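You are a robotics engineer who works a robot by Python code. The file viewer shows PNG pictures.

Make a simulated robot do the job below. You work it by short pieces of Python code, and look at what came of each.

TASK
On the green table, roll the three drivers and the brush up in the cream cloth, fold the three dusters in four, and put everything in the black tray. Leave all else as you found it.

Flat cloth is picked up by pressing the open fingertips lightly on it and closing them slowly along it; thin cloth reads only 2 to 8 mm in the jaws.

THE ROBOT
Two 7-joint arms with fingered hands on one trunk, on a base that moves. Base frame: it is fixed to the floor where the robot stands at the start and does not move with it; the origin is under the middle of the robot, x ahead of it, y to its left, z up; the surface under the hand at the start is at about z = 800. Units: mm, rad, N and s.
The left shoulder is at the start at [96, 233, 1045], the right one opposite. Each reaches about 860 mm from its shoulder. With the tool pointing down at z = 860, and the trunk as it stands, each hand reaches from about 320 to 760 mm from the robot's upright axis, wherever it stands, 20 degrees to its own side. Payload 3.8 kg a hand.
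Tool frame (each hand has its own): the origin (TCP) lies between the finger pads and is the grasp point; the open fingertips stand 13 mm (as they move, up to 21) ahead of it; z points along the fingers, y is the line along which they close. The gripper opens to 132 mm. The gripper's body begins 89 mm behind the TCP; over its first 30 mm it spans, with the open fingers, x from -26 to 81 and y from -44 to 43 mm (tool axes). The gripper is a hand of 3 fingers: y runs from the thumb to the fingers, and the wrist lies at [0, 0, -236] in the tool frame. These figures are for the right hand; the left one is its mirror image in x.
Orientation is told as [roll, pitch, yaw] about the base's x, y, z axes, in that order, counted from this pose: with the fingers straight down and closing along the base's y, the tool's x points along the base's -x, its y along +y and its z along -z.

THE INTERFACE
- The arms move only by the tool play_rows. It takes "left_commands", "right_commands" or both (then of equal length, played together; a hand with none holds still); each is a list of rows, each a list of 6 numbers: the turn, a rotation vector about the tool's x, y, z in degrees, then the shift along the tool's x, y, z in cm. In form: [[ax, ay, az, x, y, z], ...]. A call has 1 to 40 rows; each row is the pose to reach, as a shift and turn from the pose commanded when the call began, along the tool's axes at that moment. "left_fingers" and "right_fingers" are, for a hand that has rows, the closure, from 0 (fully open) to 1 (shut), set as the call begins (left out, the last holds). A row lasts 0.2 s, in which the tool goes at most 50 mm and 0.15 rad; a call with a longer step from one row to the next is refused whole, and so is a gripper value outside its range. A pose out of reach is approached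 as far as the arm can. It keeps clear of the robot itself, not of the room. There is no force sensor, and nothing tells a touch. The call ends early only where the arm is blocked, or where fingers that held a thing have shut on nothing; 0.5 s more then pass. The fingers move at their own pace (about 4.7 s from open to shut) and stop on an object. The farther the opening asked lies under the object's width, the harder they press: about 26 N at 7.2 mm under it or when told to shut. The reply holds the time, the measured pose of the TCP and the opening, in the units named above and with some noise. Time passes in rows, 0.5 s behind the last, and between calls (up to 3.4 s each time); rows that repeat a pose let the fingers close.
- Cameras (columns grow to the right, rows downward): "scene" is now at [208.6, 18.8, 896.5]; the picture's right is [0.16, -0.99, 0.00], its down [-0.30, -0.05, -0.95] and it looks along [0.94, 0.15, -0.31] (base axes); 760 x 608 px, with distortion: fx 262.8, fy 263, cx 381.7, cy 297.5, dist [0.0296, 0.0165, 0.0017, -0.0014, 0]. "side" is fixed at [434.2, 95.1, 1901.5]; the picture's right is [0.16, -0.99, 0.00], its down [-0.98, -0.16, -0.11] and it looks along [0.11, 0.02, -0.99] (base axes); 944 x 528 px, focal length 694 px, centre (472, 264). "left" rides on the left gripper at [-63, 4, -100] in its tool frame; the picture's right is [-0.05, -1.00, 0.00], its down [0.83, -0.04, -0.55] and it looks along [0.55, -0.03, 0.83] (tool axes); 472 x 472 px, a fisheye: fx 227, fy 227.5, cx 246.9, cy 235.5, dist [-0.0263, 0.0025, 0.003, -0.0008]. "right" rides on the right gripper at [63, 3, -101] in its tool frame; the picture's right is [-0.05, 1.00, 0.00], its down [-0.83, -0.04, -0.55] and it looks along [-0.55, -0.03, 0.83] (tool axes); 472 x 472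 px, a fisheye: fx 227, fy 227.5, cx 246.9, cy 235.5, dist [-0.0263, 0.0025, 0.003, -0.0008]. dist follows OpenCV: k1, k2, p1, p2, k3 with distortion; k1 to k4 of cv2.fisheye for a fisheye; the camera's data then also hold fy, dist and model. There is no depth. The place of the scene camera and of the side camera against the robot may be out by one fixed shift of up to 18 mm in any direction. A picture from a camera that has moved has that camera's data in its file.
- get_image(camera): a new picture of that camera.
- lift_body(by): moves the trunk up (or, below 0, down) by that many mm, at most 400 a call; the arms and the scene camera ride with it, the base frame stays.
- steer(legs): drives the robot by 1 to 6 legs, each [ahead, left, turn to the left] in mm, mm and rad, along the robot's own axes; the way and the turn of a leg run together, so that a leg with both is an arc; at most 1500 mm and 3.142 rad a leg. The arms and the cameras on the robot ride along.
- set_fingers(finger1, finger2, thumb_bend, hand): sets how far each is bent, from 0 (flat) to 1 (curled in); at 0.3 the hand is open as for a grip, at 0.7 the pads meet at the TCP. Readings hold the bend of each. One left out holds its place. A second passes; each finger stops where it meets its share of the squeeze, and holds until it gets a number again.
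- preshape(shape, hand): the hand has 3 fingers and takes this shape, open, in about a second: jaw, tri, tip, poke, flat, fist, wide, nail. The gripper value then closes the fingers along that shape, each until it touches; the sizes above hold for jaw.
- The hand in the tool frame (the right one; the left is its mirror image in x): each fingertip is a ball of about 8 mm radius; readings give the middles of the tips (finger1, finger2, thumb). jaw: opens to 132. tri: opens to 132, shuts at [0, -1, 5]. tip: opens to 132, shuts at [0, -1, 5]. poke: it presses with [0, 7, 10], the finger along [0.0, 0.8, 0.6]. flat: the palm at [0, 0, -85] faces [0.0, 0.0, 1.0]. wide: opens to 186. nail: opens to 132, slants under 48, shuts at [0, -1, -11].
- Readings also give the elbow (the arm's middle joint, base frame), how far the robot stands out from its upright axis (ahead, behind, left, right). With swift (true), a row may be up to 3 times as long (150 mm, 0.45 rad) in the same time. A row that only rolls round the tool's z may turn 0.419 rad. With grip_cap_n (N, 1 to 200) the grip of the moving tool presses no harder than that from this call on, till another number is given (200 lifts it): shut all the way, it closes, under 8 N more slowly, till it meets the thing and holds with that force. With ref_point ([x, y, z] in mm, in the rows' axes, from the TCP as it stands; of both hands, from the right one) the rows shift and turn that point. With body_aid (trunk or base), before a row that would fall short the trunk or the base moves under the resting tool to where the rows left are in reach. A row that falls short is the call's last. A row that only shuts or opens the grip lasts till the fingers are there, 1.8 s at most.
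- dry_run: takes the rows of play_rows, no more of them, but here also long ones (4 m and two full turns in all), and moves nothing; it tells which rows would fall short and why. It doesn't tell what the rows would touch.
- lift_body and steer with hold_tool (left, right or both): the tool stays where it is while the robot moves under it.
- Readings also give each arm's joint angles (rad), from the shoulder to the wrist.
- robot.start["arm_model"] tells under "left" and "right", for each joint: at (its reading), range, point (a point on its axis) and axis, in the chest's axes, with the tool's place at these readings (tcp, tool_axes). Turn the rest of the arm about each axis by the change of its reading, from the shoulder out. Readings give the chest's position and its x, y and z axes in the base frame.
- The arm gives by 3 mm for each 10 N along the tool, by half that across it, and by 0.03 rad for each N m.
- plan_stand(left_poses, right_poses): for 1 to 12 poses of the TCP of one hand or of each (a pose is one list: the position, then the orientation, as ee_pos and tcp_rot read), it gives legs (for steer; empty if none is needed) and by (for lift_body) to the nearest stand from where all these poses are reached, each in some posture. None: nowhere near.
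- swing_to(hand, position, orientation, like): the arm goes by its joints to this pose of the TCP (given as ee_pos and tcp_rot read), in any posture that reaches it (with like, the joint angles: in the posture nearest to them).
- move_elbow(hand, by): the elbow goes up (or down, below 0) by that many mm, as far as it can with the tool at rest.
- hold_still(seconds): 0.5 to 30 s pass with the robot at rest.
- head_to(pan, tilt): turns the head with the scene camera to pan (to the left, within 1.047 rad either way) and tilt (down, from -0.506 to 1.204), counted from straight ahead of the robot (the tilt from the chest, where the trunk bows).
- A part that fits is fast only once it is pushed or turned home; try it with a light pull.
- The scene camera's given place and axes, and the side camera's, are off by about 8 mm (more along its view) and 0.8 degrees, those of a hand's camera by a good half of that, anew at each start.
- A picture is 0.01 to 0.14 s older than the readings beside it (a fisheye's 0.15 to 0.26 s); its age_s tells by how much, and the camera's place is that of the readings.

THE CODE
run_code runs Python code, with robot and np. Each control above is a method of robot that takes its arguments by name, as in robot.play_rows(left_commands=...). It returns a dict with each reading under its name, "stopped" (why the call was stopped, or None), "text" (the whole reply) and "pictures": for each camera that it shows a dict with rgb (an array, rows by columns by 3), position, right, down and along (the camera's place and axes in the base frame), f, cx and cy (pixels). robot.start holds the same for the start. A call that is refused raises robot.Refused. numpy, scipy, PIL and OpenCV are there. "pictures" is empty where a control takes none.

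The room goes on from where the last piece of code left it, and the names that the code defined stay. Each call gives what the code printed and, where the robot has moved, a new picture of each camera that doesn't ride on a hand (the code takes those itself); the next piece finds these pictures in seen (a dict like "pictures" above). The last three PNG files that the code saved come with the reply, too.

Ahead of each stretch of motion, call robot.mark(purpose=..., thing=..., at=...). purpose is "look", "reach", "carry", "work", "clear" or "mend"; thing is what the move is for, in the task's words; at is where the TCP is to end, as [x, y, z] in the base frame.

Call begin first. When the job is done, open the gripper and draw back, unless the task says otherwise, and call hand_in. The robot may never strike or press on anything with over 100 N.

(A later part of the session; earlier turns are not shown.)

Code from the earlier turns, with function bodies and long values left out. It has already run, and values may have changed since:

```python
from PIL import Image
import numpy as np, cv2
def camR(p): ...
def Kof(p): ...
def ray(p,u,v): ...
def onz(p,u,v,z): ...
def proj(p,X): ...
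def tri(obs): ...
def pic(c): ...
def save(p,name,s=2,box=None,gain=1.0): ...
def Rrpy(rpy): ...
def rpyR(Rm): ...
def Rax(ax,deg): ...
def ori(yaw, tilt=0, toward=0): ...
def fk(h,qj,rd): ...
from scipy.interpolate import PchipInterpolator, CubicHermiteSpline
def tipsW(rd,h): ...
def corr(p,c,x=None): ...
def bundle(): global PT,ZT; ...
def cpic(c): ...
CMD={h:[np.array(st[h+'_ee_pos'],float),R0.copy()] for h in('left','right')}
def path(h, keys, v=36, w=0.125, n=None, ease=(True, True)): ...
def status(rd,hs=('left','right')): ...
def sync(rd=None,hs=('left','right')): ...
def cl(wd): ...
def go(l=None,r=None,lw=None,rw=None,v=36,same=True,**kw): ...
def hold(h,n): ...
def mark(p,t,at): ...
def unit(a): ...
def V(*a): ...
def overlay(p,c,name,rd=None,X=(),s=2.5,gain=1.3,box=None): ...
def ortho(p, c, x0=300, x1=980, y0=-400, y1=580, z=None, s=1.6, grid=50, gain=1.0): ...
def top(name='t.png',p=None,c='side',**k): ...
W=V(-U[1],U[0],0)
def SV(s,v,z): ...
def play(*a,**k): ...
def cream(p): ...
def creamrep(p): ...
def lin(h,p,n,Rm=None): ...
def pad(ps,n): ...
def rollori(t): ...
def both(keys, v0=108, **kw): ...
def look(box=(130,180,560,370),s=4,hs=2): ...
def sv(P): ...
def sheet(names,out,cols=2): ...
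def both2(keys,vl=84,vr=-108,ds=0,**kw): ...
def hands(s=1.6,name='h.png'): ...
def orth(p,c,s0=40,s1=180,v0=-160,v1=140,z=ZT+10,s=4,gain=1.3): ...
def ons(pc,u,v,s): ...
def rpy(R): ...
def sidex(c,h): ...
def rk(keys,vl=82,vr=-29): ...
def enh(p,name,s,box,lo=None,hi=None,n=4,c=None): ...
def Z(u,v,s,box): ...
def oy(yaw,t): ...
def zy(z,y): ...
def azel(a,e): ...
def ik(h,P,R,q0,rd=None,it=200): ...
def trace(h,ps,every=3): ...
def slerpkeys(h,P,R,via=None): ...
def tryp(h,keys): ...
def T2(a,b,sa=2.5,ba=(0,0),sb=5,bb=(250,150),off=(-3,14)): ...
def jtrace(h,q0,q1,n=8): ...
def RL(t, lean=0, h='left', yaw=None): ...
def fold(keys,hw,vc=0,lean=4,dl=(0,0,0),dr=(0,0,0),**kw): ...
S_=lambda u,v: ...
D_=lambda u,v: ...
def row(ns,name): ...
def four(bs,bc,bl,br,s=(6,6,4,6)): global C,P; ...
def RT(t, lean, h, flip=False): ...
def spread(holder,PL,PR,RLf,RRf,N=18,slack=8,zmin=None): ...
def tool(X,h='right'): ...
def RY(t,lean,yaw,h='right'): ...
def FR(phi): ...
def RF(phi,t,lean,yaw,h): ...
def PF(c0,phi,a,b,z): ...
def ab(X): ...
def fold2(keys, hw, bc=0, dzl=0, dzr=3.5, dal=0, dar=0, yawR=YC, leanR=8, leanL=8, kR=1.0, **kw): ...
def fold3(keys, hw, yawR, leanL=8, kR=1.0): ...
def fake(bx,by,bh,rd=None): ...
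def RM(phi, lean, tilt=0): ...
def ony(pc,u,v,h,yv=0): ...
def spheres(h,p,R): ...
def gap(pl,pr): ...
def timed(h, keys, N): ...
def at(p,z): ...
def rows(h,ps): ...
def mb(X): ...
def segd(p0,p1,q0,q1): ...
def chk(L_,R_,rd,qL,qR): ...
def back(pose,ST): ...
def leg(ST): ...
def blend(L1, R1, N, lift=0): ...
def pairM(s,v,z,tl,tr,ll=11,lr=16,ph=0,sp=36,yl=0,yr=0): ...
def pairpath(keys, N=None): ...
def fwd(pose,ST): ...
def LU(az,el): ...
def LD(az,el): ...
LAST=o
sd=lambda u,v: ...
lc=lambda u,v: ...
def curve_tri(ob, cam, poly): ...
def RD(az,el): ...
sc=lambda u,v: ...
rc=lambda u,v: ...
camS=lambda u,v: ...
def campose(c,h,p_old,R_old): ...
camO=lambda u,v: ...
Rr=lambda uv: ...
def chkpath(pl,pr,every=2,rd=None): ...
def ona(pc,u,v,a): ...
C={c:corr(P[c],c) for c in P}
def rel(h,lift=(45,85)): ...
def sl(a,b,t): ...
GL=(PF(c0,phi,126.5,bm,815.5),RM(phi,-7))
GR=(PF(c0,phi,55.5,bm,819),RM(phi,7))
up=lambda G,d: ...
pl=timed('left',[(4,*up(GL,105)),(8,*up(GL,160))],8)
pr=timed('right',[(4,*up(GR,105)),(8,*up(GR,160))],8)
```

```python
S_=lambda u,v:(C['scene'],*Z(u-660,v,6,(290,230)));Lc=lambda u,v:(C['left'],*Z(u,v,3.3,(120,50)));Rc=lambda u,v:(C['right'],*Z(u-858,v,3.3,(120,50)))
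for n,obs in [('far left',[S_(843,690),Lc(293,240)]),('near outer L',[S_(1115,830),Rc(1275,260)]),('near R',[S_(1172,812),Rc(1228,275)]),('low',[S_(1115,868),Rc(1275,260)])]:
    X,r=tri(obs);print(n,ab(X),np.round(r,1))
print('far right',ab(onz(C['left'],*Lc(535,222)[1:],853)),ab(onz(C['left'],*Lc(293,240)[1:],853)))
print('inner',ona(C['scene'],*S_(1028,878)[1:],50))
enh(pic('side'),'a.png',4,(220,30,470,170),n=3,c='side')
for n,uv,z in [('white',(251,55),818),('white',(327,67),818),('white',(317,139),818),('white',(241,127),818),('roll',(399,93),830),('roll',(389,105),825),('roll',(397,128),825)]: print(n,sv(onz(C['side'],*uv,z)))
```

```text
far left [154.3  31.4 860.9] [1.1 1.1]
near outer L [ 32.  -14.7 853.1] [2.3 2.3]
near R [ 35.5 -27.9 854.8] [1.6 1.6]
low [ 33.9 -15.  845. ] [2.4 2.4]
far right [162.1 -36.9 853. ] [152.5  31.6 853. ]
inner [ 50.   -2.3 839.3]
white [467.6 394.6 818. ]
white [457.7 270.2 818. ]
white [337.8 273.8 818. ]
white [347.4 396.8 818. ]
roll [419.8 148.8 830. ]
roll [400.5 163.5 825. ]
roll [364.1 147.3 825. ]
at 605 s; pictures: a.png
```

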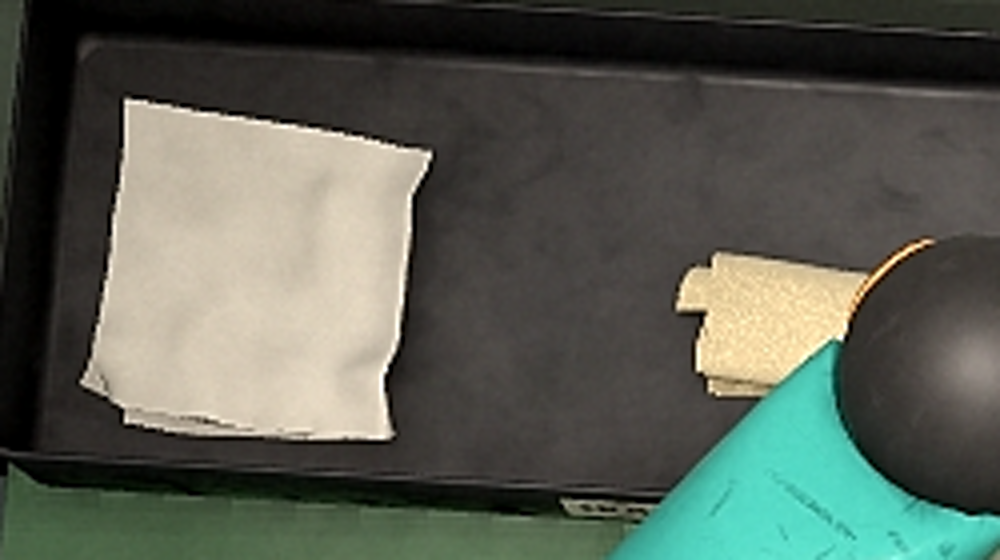

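```python
qL=np.array(LAST['left_joint angles']);qR=np.array(LAST['right_joint angles'])
def PM(s,v,z,tl,tr,ll=5,lr=16,yl=16,yr=-6): return pairM(s,v,z,tl,tr,ll=ll,lr=lr,yl=yl,yr=yr,sp=35.5)
for ST in [(130,40,.09),(130,70,.1),(130,100,.12),(130,120,.16)]:
    rd=fake(*ST);print(ST)
    for a in [(335,310,1005,10,27),(400,315,960,12,31),(400,240,915,14,32),(400,176,830,16,32)]:
        print('  ',a,chk(*PM(*a),rd,qL,qR))
```

```text
(130, 40, 0.09)
   (335, 310, 1005, 10, 27) Lq4 1.07 q6 1.84 e 0.000 | Rq4 0.03 e 0.038 | arms 85 hands 12
   (400, 315, 960, 12, 31) Lq4 0.56 q6 1.72 e 0.000 | Rq4 0.11 e 0.134 | arms 72 hands 11
   (400, 240, 915, 14, 32) Lq4 0.72 q6 1.68 e 0.000 | Rq4 0.67 e 0.000 | arms 92 hands 12
   (400, 176, 830, 16, 32) Lq4 0.73 q6 1.58 e 0.000 | Rq4 1.07 e 0.000 | arms 100 hands 12
(130, 70, 0.1)
   (335, 310, 1005, 10, 27) Lq4 1.09 q6 1.84 e 0.000 | Rq4 0.59 e 0.000 | arms 91 hands 12
   (400, 315, 960, 12, 31) Lq4 0.59 q6 1.73 e 0.000 | Rq4 0.04 e 0.050 | arms 79 hands 11
   (400, 240, 915, 14, 32) Lq4 0.69 q6 1.69 e 0.000 | Rq4 0.91 e 0.000 | arms 94 hands 12
   (400, 176, 830, 16, 32) Lq4 0.65 q6 1.59 e 0.000 | Rq4 1.21 e 0.000 | arms 100 hands 12
(130, 100, 0.12)
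   (335, 310, 1005, 10, 27) Lq4 1.07 q6 1.84 e 0.000 | Rq4 0.90 e 0.000 | arms 95 hands 12
   (400, 315, 960, 12, 31) Lq4 0.56 q6 1.73 e 0.000 | Rq4 0.55 e 0.000 | arms 82 hands 11
   (400, 240, 915, 14, 32) Lq4 0.60 q6 1.69 e 0.000 | Rq4 1.11 e 0.000 | arms 94 hands 12
   (400, 176, 830, 16, 32) Lq4 0.47 q6 1.60 e 0.000 | Rq4 1.35 e 0.000 | arms 97 hands 12
(130, 120, 0.16)
   (335, 310, 1005, 10, 27) Lq4 1.01 q6 1.83 e 0.000 | Rq4 1.10 e 0.000 | arms 96 hands 12
   (400, 315, 960, 12, 31) Lq4 0.36 q6 1.73 e 0.000 | Rq4 0.85 e 0.000 | arms 75 hands 11
   (400, 240, 915, 14, 32) Lq4 0.33 q6 1.69 e 0.000 | Rq4 1.26 e 0.000 | arms 85 hands 12
   (400, 176, 830, 16, 32) Lq4 0.09 q6 1.58 e 0.025 | Rq4 1.46 e 0.000 | arms 92 hands 12
at 605 s; pictures: none, as the robot has not moved
```

```python
ST=(130,100,0.11)
Lc_,Rc_=PM(338,308,1004,10,27,ll=6,lr=14,yl=10,yr=-4)
pl,pr=blend(back(Lc_,ST),back(Rc_,ST),10);print(gap(pl,pr),np.round(pl[-1][0]),np.round(pr[-1][0]));chkpath(pl,pr,3)
o=play(pl,pr,dry=True)
if 'every row' in o['text']:
    mark('carry','pink duster to the black tray',Rc_[0])
    o=play(pl,pr)
    o=robot.steer(legs=[leg(ST)]);LAST=o;sync(LAST);print(o['text'][:400]);print(LAST['robot x, y, heading'],sv(CMD['left'][0]),sv(CMD['right'][0]))
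```

```text
[11, 10, 10, 11, 12, 13, 15, 16, 15, 15] [ 648.  323. 1004.] [ 577.  319. 1008.]
2 d 71 Lq4 0.92 q6 1.87 e 0.000 | Rq4 1.27 e 0.000 | arms 98 hands 10 q7 [-0.6 -0.5] Rq6 -1.45
5 d 71 Lq4 1.04 q6 1.86 e 0.000 | Rq4 1.07 e 0.000 | arms 96 hands 13 q7 [-0.7 -0.4] Rq6 -1.31
8 d 71 Lq4 1.09 q6 1.83 e 0.000 | Rq4 0.87 e 0.000 | arms 94 hands 15 q7 [-0.8 -0.3] Rq6 -1.19
9 d 71 Lq4 1.10 q6 1.83 e 0.000 | Rq4 0.83 e 0.000 | arms 93 hands 15 q7 [-0.8 -0.3] Rq6 -1.17
every row is in reach
left fingertips at the last pose, as now bent (base frame): [[658.0, 336.0, 1002.0], [635.0, 328.0, 997.0], [650.0, 317.0, 999.0]]
right fingertips at the last pose, as now bent (base frame): [[566.0, 329.0, 1004.0], [590.0, 326.0, 1008.0], [578.0, 318.0, 1001.0]]
left [647.3, 323.1, 1004.1] err [-0.6  0.4  0.1] [ 0.  -0.2 -0.2] w 0.0 tips [[-11.8, 9.8, 4.5], [12.0, 6.5, 5.6], [-0.2, -6.1, 3.9]] q [2.35, 1.02, -1.41, 1.11, -1.52, 1.82, -0.85]
right [576.9, 318.7, 1006.8] err [-0.1  0.1 -0.7] [-0.1  0.1 -0. ] w 0.0 tips [[11.4, 7.3, 4.9], [-12.5, 6.7, 5.2], [0.3, -4.1, 4.3]] q [2.52, 0.23, -1.44, 0.82, 1.91, -1.18, -0.26]
clock: 613.1
left_ee_pos: [744.5, 423.1, 1004.1]
left_tcp_rot: [0.155, -0.135, 0.235]
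left_grip_width: 0.0
left_shape: jaw
left_bend: [0.69, 0.7, 0.7]
left_fingertips: [[-11.8, 9.8, 4.5], [12.0, 6.5, 5.6], [-0.2, -6.1, 3.9]]
left_joint angles: [2.347, 1.014, -1.414, 1.108, -1.517, 1.815, -0.852]
left_elbow: [460.1, 500.1, 1156.9]
right_ee_pos: [673.8, 417.7, 1007.6]
right_tcp_rot: [0.496, -0.185, 
[130.4, 100.3, 0.112] [ 373.5  310.7 1004.1] [ 302.6  310.9 1007.6]
at 613 s; pictures: scene, side
```

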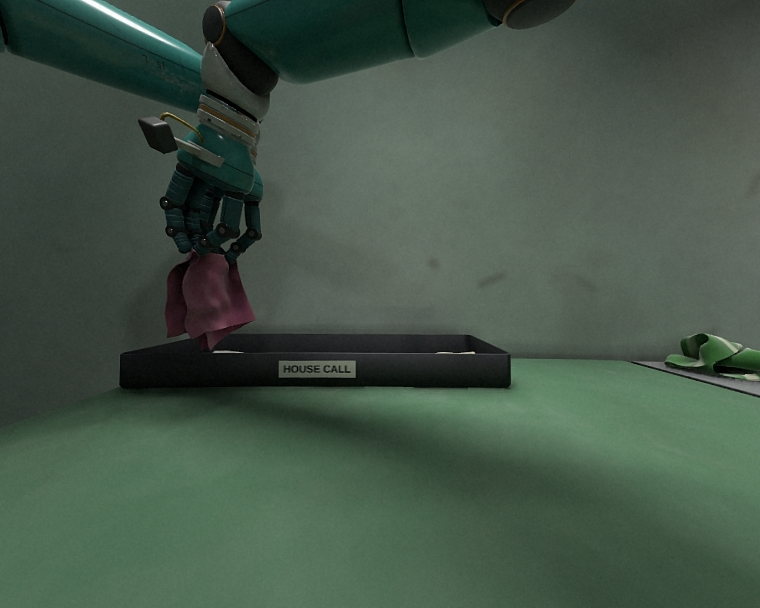

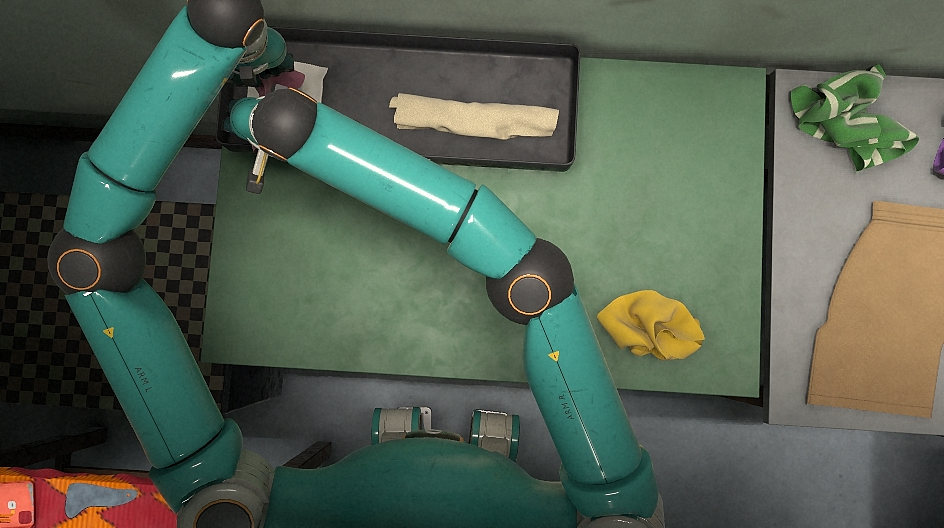

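```python
P={c:pic(c) for c in('scene','side','left','right')};C={c:corr(P[c],c) for c in P}
X_=[SV(467.6,394.6,818),SV(457.7,270.2,818),SV(337.8,273.8,818),SV(347.4,396.8,818),SV(419.8,148.8,830),SV(364.1,147.3,825)]
overlay(P['left'],'left','a.png',X=X_,s=2.6,box=(40,20,440,340));overlay(P['right'],'right','b.png',X=X_,s=2.6,box=(40,20,440,340))
enh(P['scene'],'c.png',7,(145,230,275,370),n=4,c='scene')
```

```text
at 620 s; pictures: a.png, b.png, c.png
```

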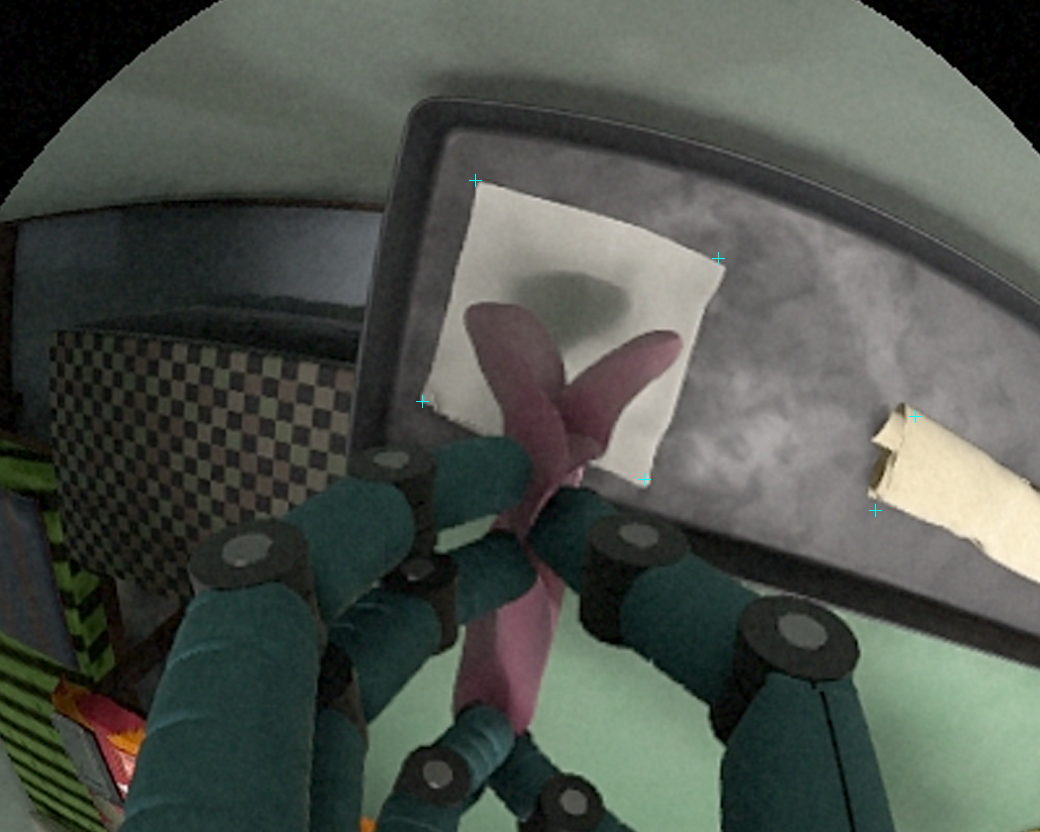

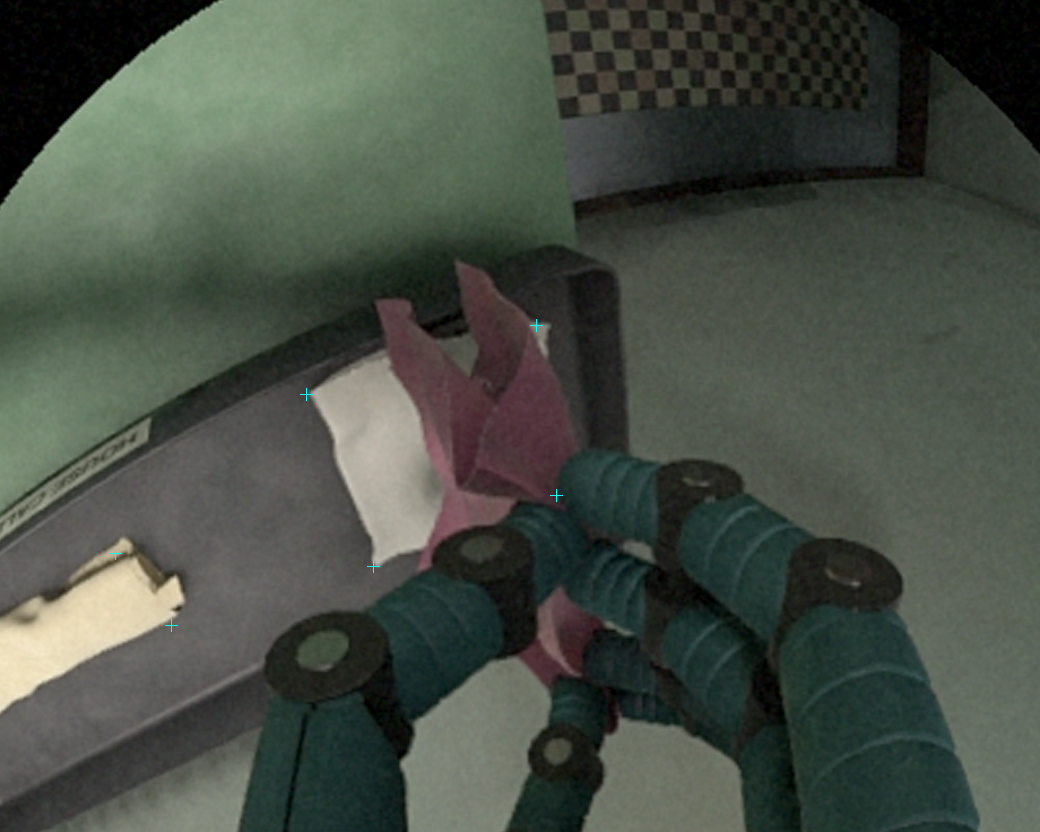

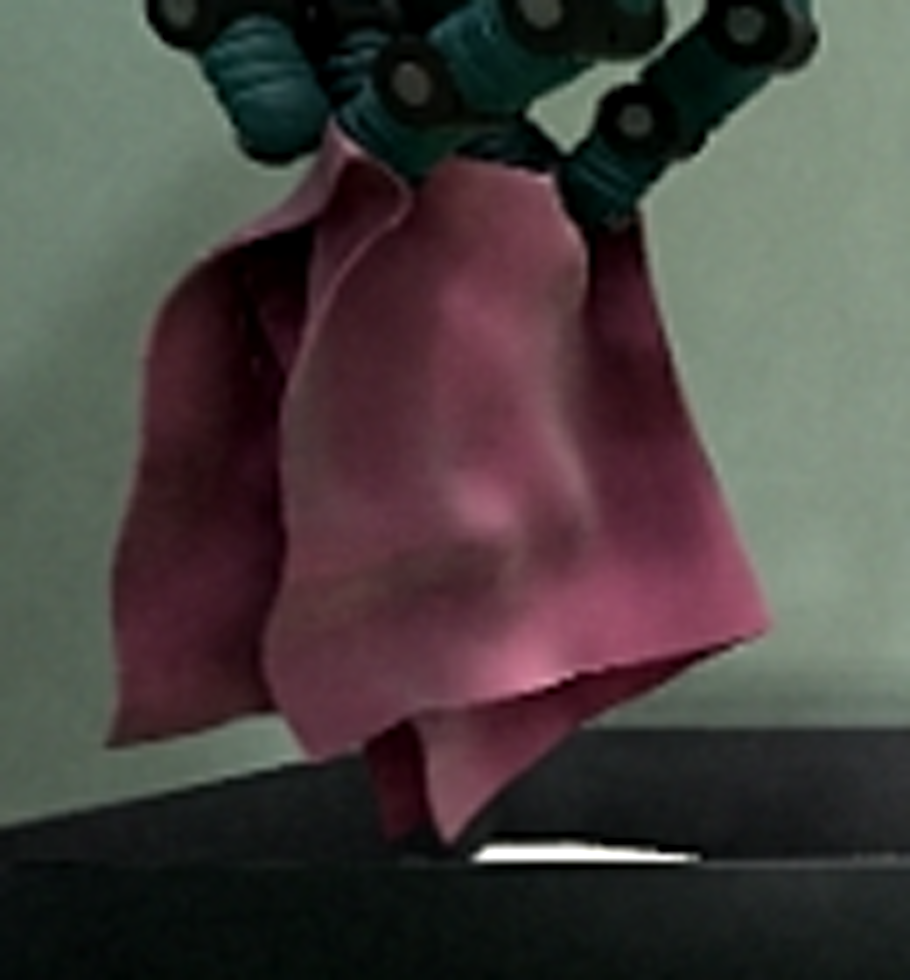

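```python
S_=lambda u,v:(C['scene'],*Z(u,v,7,(145,230)));Lc=lambda u,v:(C['left'],*Z(u,v,2.6,(40,20)));Rc=lambda u,v:(C['right'],*Z(u,v,2.6,(40,20)))
for n,obs in [('outer L',[S_(107,745),Rc(457,260)]),('outer R',[S_(312,760),Rc(377,300)]),('far R',[S_(772,628),Lc(682,342)]),('inner R?',[S_(448,843),Rc(410,300)])]:
    X,r=tri(obs);print(n,sv(X),np.round(r,1))
for s in (300,320,340): print(s,ons(C['scene'],*S_(448,843)[1:],s),ons(C['scene'],*S_(388,840)[1:],s))
enh(P['right'],'a.png',9,(170,105,280,225),n=6,c='right')
```

```text
outer L [279.3 338.1 886.4] [1.6 1.6]
outer R [285.9 307.3 882.1] [2.2 2.2]
far R [413.9 284.6 895.7] [0.7 0.7]
inner R? [305.8 312.4 860.5] [15.8 15.8]
300 [300.  289.2 863.9] [300.  300.7 864.6]
320 [320.  303.  859.8] [320.  315.1 860.5]
340 [340.  316.8 855.6] [340.  329.6 856.3]
at 620 s; pictures: a.png
```

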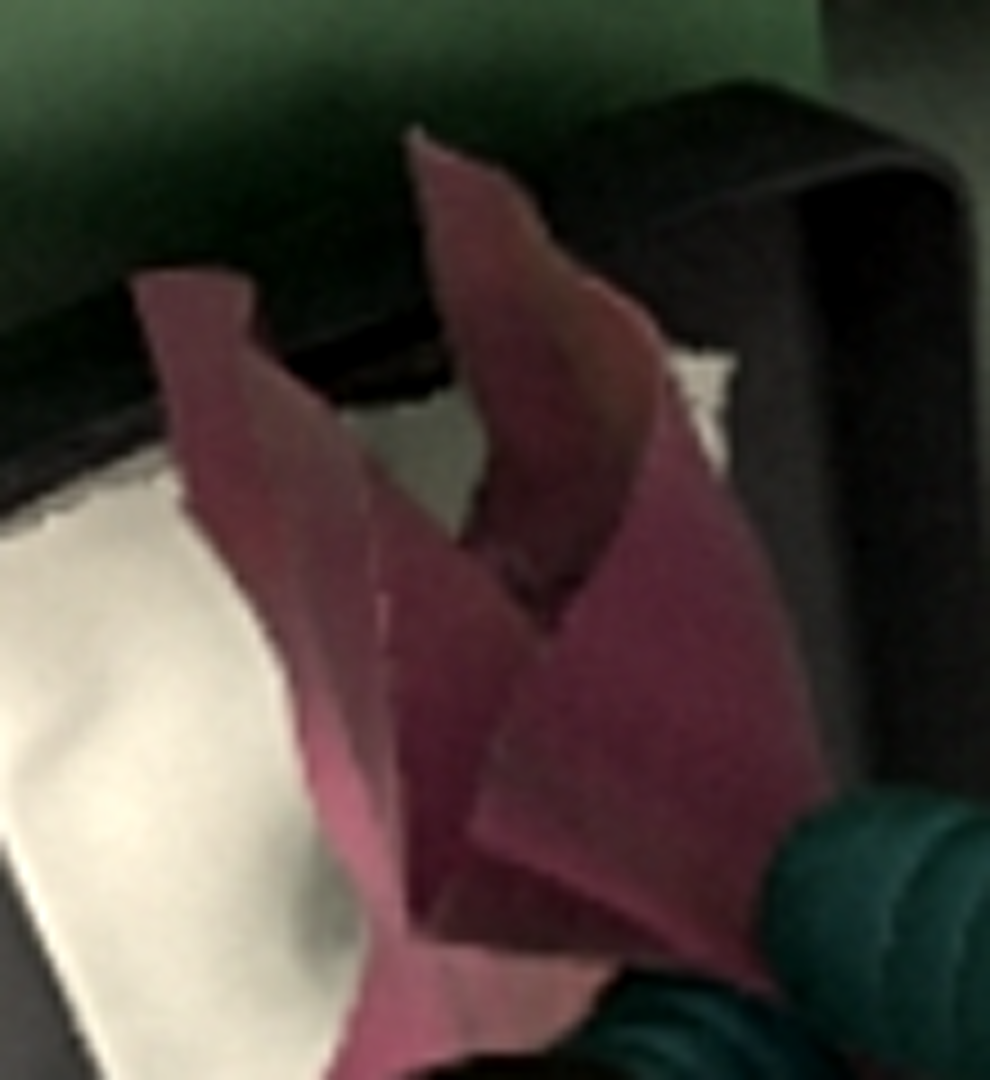

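```python
qL=np.array(LAST['left_joint angles']);qR=np.array(LAST['right_joint angles'])
def PT(s,v,z,al,tl,tr,ll=6,lr=12,yl=6,yr=-2,sp=71):
    # pair whose ridge slopes down toward the robot by al; (s,v,z) is the left pinch
    L_,R_=pairM(0,0,0,tl,tr,ll=ll,lr=lr,yl=yl,yr=yr,sp=sp/2);T=Rax(W,-al);p=SV(s,v,z)
    return (p,T@L_[1]),(p+T@(R_[0]-L_[0]),T@R_[1])
L_,R_=pairM(0,0,0,0,0,ll=6,lr=12);print(sv(L_[0]-236*L_[1][:,2]),sv(R_[0]-236*R_[1][:,2]))
for a in [(385,300,1010,50,5,14),(385,300,1010,50,5,10),(385,300,1010,50,0,8),(385,300,1010,30,5,14),(385,300,1010,58,3,10)]:
    L_,R_=PT(*a);print(a,sv(R_[0]),sv(L_[0]-236*L_[1][:,2]),sv(R_[0]-236*R_[1][:,2]),chk(L_,R_,LAST,qL,qR))
```

```text
[ 11.3   0.  234.7] [-85.1  -0.  234.3]
(385, 300, 1010, 50, 5, 14) [336.7 300.  957.9] [ 190.   279.5 1141.4] [ 133.6  244.2 1064.2] Lq4 2.02 q6 1.22 e 0.000 | Rq4 1.32 e 0.000 | arms 99 hands 3
(385, 300, 1010, 50, 5, 10) [336.7 300.  957.9] [ 190.   279.5 1141.4] [ 131.   259.9 1066.4] Lq4 2.02 q6 1.22 e 0.000 | Rq4 1.25 e 0.000 | arms 94 hands -2
(385, 300, 1010, 50, 0, 8) [336.7 300.  957.9] [ 189.3  300.  1142. ] [ 130.   267.9 1067.2] Lq4 2.02 q6 1.11 e 0.000 | Rq4 1.21 e 0.000 | arms 98 hands 1
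(385, 300, 1010, 30, 5, 14) [321.8 300.  977.5] [ 246.7  279.5 1200.2] [ 167.3  244.2 1147. ] Lq4 1.71 q6 1.39 e 0.000 | Rq4 1.14 e 0.000 | arms 92 hands 3
(385, 300, 1010, 58, 3, 10) [344.4 300.  951.6] [ 173.2  287.7 1113.3] [ 125.6  259.9 1030.5] Lq4 2.11 q6 1.14 e 0.000 | Rq4 1.27 e 0.000 | arms 97 hands 0
at 620 s; pictures: none, as the robot has not moved
```

```python
def tpath(k0,keys,N):
    t=[0]+[k[0] for k in keys];Y=np.array([k0]+[k[1] for k in keys],float);y=PchipInterpolator(t,Y)(np.clip(np.arange(1,N+1),0,t[-1]))
    o=[PT(*r[:6],ll=r[6],lr=r[7],yl=r[8],yr=r[9]) for r in y];return [a for a,b in o],[b for a,b in o]
K0=(373.5,310.7,1004,0,10,27,6,14,10,-4);K1=(385,300,1016,52,5,17,6,15,10,-4)
pl,pr=tpath(K0,[(1.5,tuple(np.array(K0)*.9+np.array(K1)*.1)),(9,K1)],9)
print(np.round(pl[0][0]-CMD['left'][0],1),np.round(pr[0][0]-CMD['right'][0],1),gap(pl,pr));chkpath(pl,pr,3)
o=play(pl,pr,dry=True)
if 'every row' in o['text']:
    mark('mend','pink duster: tip the fold so that its inner layer slides back',pr[-1][0])
    o=play(pl,pr)
```

```text
[ 0.8 -0.6  0.7] [ 0.6 -0.8 -3.4] [15, 15, 15, 15, 15, 14, 13, 12, 11]
2 d 71 Lq4 1.39 q6 1.66 e 0.000 | Rq4 1.08 e 0.000 | arms 104 hands 15 q7 [-0.7 -0.1] Rq6 -1.03
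5 d 71 Lq4 1.72 q6 1.44 e 0.000 | Rq4 1.30 e 0.000 | arms 112 hands 14 q7 [-0.5  0.3] Rq6 -0.92
8 d 71 Lq4 2.04 q6 1.22 e 0.000 | Rq4 1.39 e 0.000 | arms 113 hands 11 q7 [-0.1  0.7] Rq6 -1.02
every row is in reach
left fingertips at the last pose, as now bent (base frame): [[765.0, 427.0, 1022.0], [755.0, 419.0, 1002.0], [762.0, 409.0, 1014.0]]
right fingertips at the last pose, as now bent (base frame): [[707.0, 419.0, 951.0], [720.0, 416.0, 972.0], [716.0, 408.0, 959.0]]
left [757.2, 413.3, 1015.2] err [ 0.4 -0.  -0.8] [0.1 0.2 0.1] w 0.0 tips [[-12.0, 9.8, 3.2], [12.0, 6.5, 5.6], [-0.2, -6.1, 3.9]] q [2.16, 1.44, -1.35, 2.04, -2.25, 1.23, -0.13]
right [712.1, 409.6, 963.5] err [ 1.6 -0.1  1.3] [-0.1 -0.1  0.3] w 0.0 tips [[11.5, 6.7, 3.8], [-12.4, 6.0, 6.4], [-0.9, -3.4, 4.1]] q [2.69, 0.15, -1.98, 1.39, 0.89, -1.03, 0.7]
at 623 s; pictures: scene, side
```

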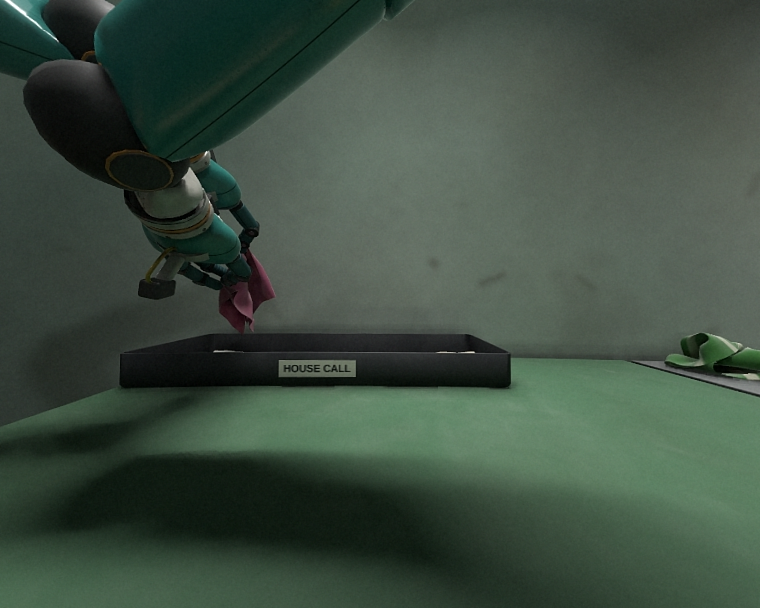

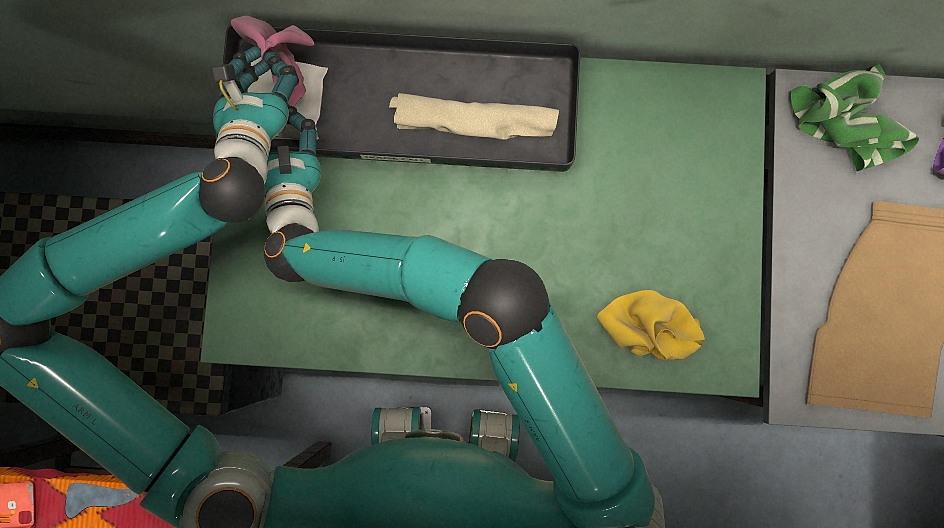

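```python
four((220,30,380,190),(150,210,290,370),(100,30,380,300),(100,60,380,330),s=(4,6.5,3,3))
```

```text
at 624 s; pictures: a.png, b.png
```

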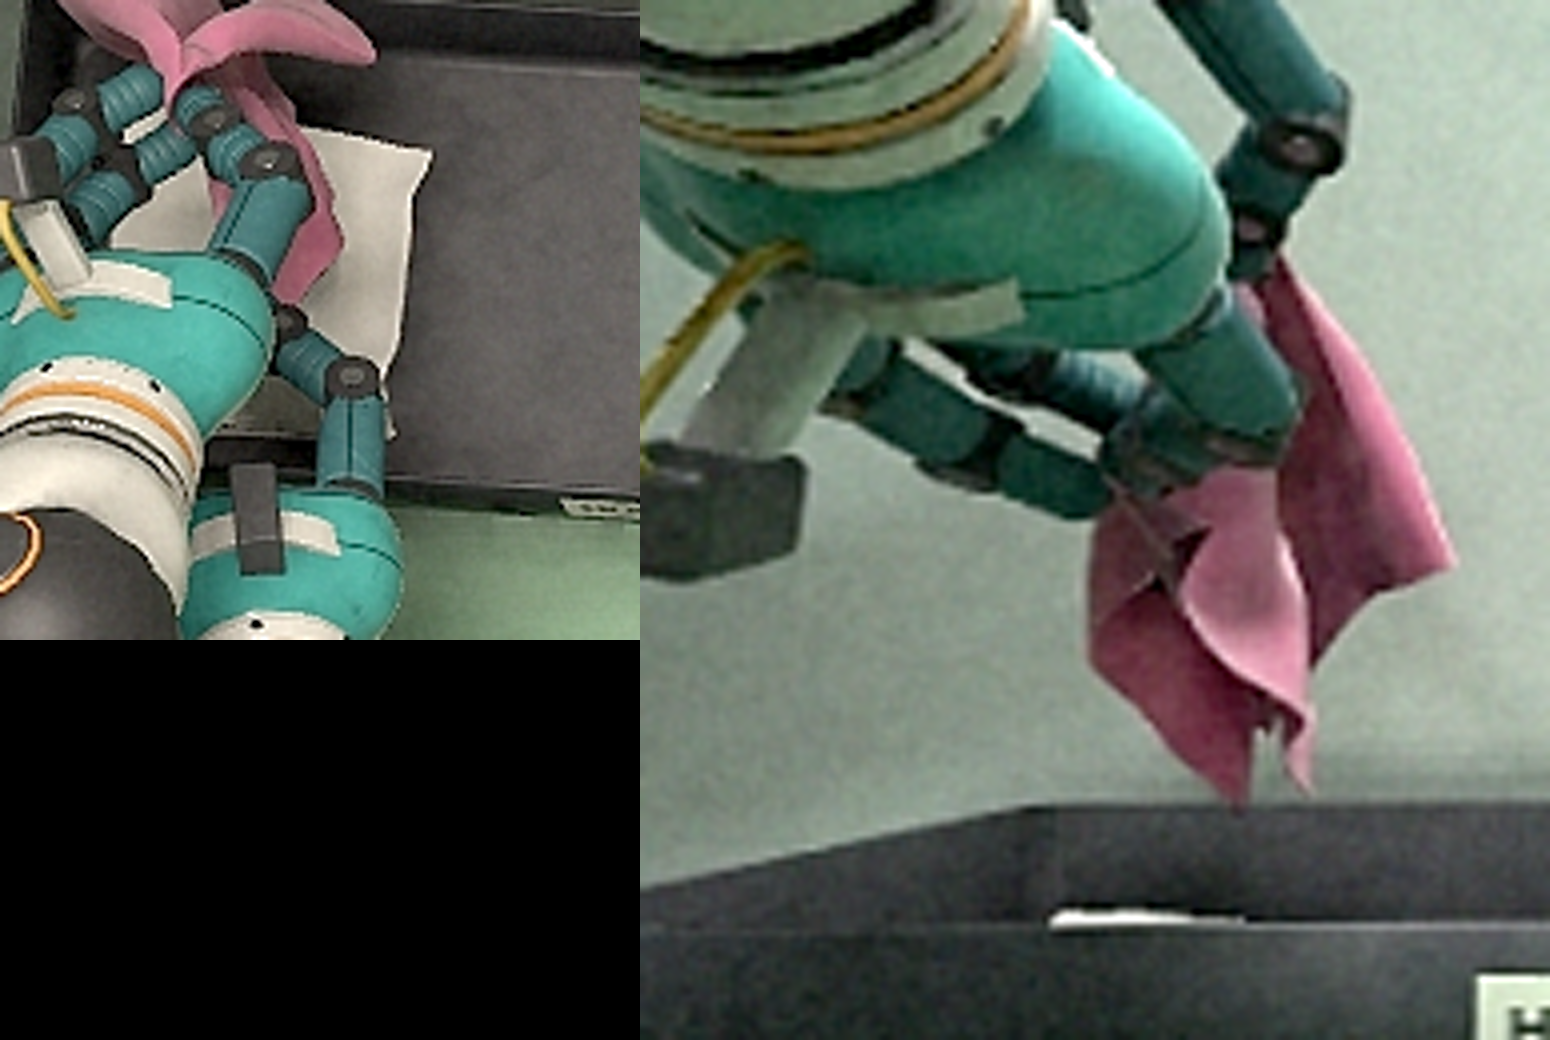

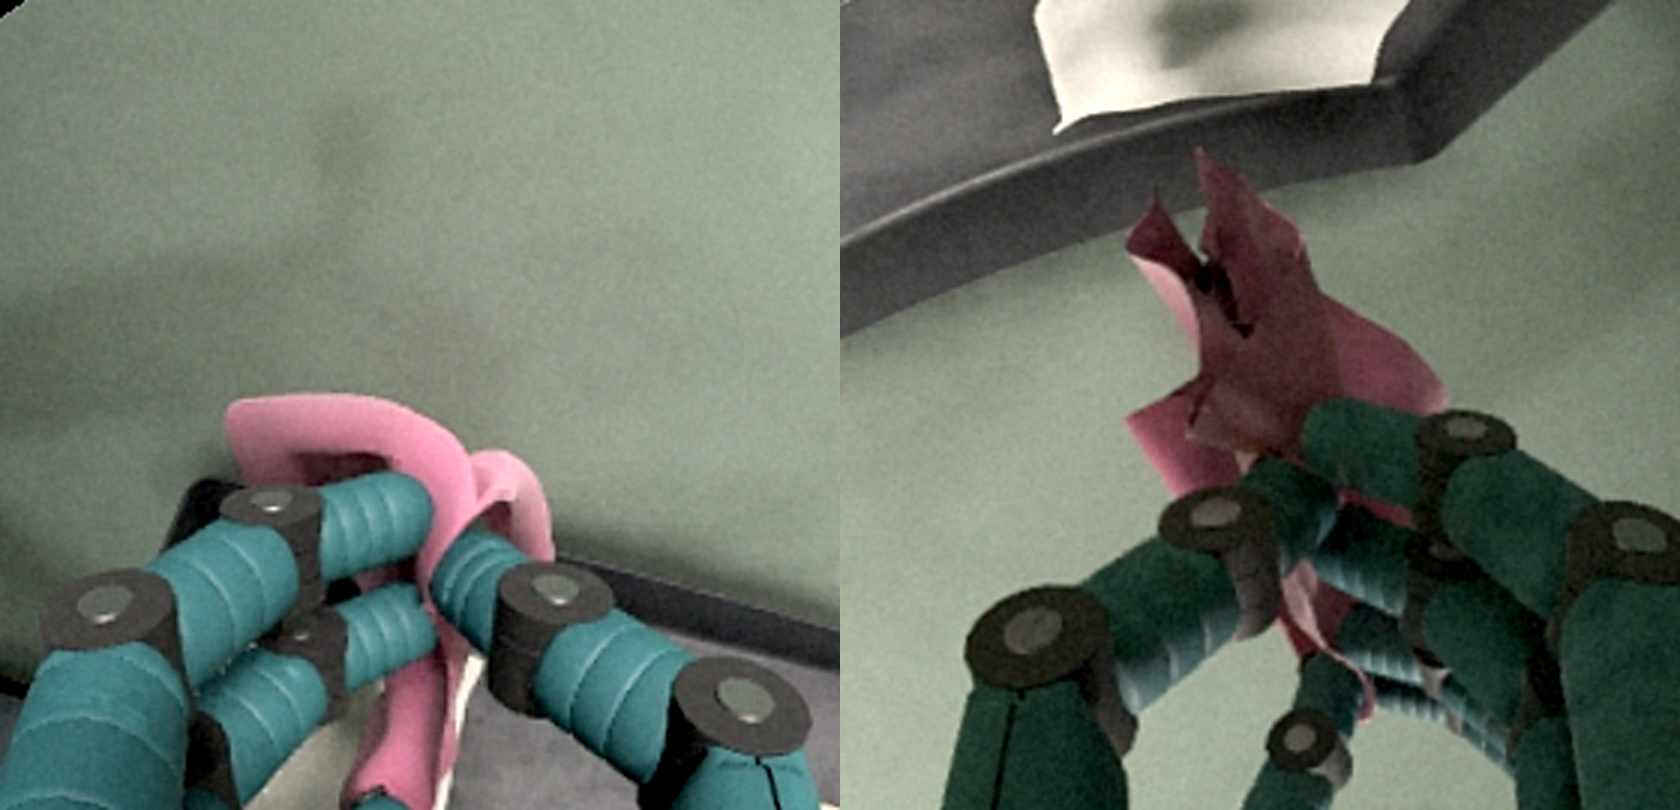

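```python
def enhg(c,name,s,box,g=0.6,n=10,hi=None):
    a=np.mean([pic(c)['rgb'] for _ in range(n)],0)[box[1]:box[3],box[0]:box[2]];lo=np.percentile(a,0.5);hi=hi or np.percentile(a,70)
    Image.fromarray(np.clip(cv2.resize((np.clip((a-lo)/(hi-lo),0,1)**g*255).astype(np.float32),None,fx=s,fy=s,interpolation=cv2.INTER_CUBIC),0,255).astype(np.uint8)).save(name)
enhg('right','a.png',8,(185,100,310,235),g=.8);enhg('scene','b.png',12,(208,245,282,340),g=.8)
```

```text
at 624 s; pictures: a.png, b.png
```

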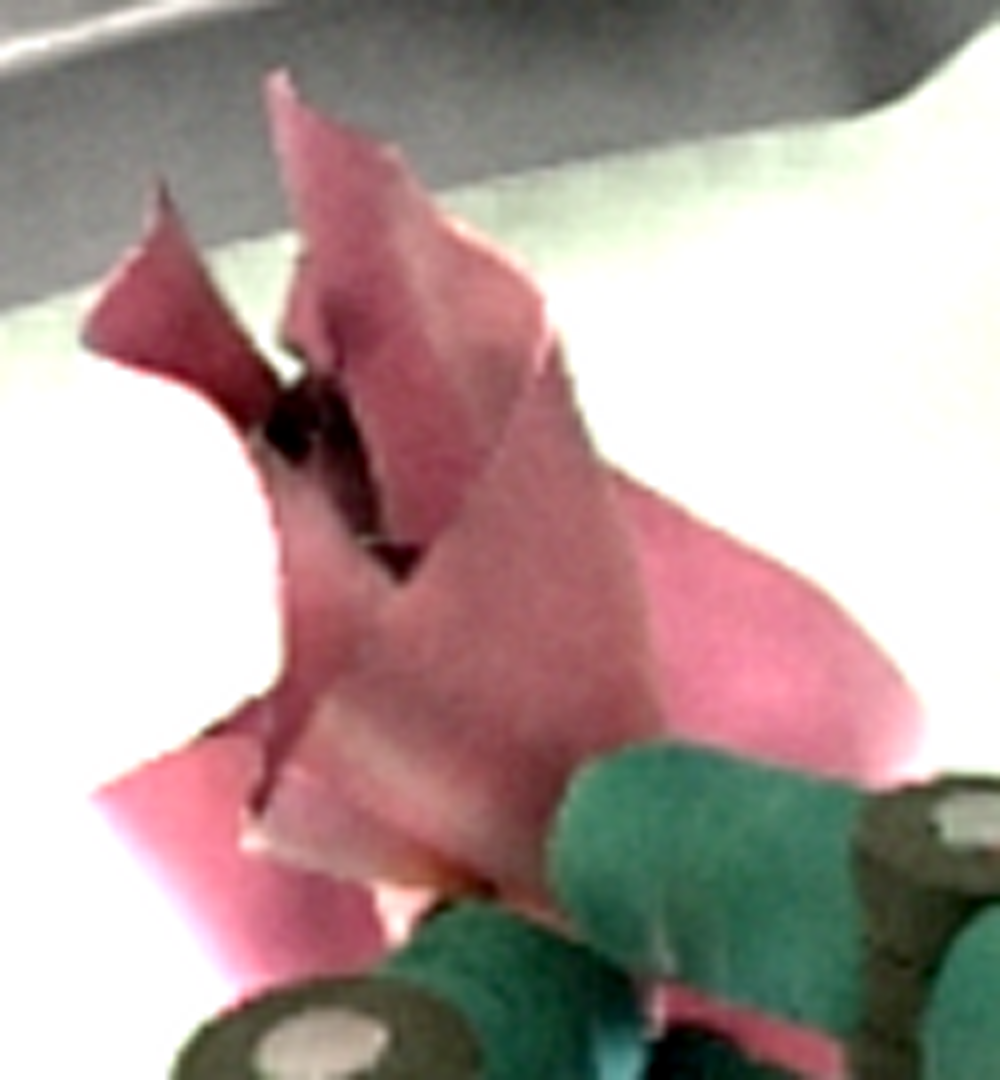

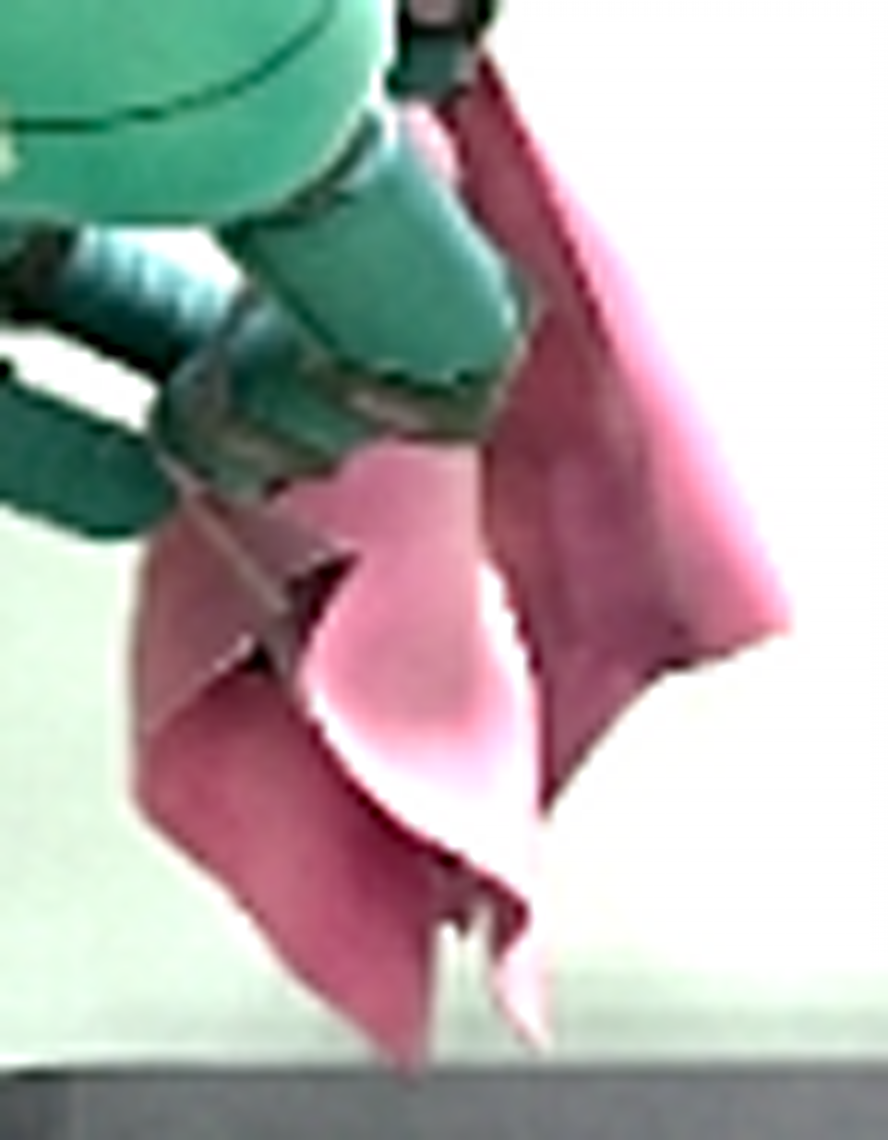

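```python
P={c:pic(c) for c in('scene','side','left','right')};C={c:corr(P[c],c) for c in P}
S_=lambda u,v:(C['scene'],*Z(u,v,12,(208,245)));Rc=lambda u,v:(C['right'],*Z(u,v,8,(185,100)))
for n,obs in [('outer L',[S_(412,1082),Rc(275,68)]),('outer R',[S_(545,1052),Rc(160,175)]),('outer ridge end',[S_(360,555),Rc(245,845)]),('inner ridge?',[S_(262,665),Rc(385,545)]),('inner c1',[S_(462,935),Rc(285,345)]),('inner c2',[S_(480,905),Rc(290,462)]),('far R',[S_(790,628),Rc(92,795)])]:
    X,r=tri(obs);print(n,sv(X),tool(X),np.round(r,1))
```

```text
outer L [412.6 310.  864.7] [ 60.3 -29.2 103.1] [2.8 2.8]
outer R [427.  296.8 867.8] [ 49.7 -44.  110.9] [1.9 1.9]
outer ridge end [355.5 282.8 944.2] [  8.6 -24.   15.7] [0.9 0.9]
inner ridge? [359.1 298.7 927.7] [ 24.2 -13.6  29.6] [2.9 2.9]
inner c1 [424.  306.  889.6] [ 32.6 -29.4 103. ] [1.8 1.8]
inner c2 [426.8 303.7 898.2] [ 23.4 -30.1 101.7] [6.1 6.1]
far R [452.2 269.3 933.9] [-24.  -59.4 101.4] [1.2 1.2]
at 624 s; pictures: none, as the robot has not moved
```

```python
p0,R0_=CMD['right'];print(tool(CMD['left'][0]))
G=p0+R0_@V(4,-5,19)
pr=timed('right',[(3,p0+R0_@V(0,-1,1),R0_),(7,G,R0_)],7);print(gap([CMD['left']]*7,pr))
mark('mend','pink duster: deeper pinch on all four layers',G)
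o=play(None,pr,rw=24)
enhg('right','a.png',7,(170,110,320,260),g=.8,n=6);enhg('scene','b.png',12,(208,245,282,340),g=.8,n=6)
```

```text
[-65.8   3.5  20.7]
[11, 11, 11, 12, 11, 11, 13]
right [727.8, 412.9, 950.3] err [ 1.2  0.8 -0.2] [-0.2  0.1  0.1] w 24.6 tips [[11.7, 19.6, 5.4], [-12.2, 20.5, 5.4], [0.3, -22.0, 3.7]] q [2.65, 0.14, -1.99, 1.33, 0.87, -1.0, 0.68]
at 626 s; pictures: scene, side, a.png, b.png
```

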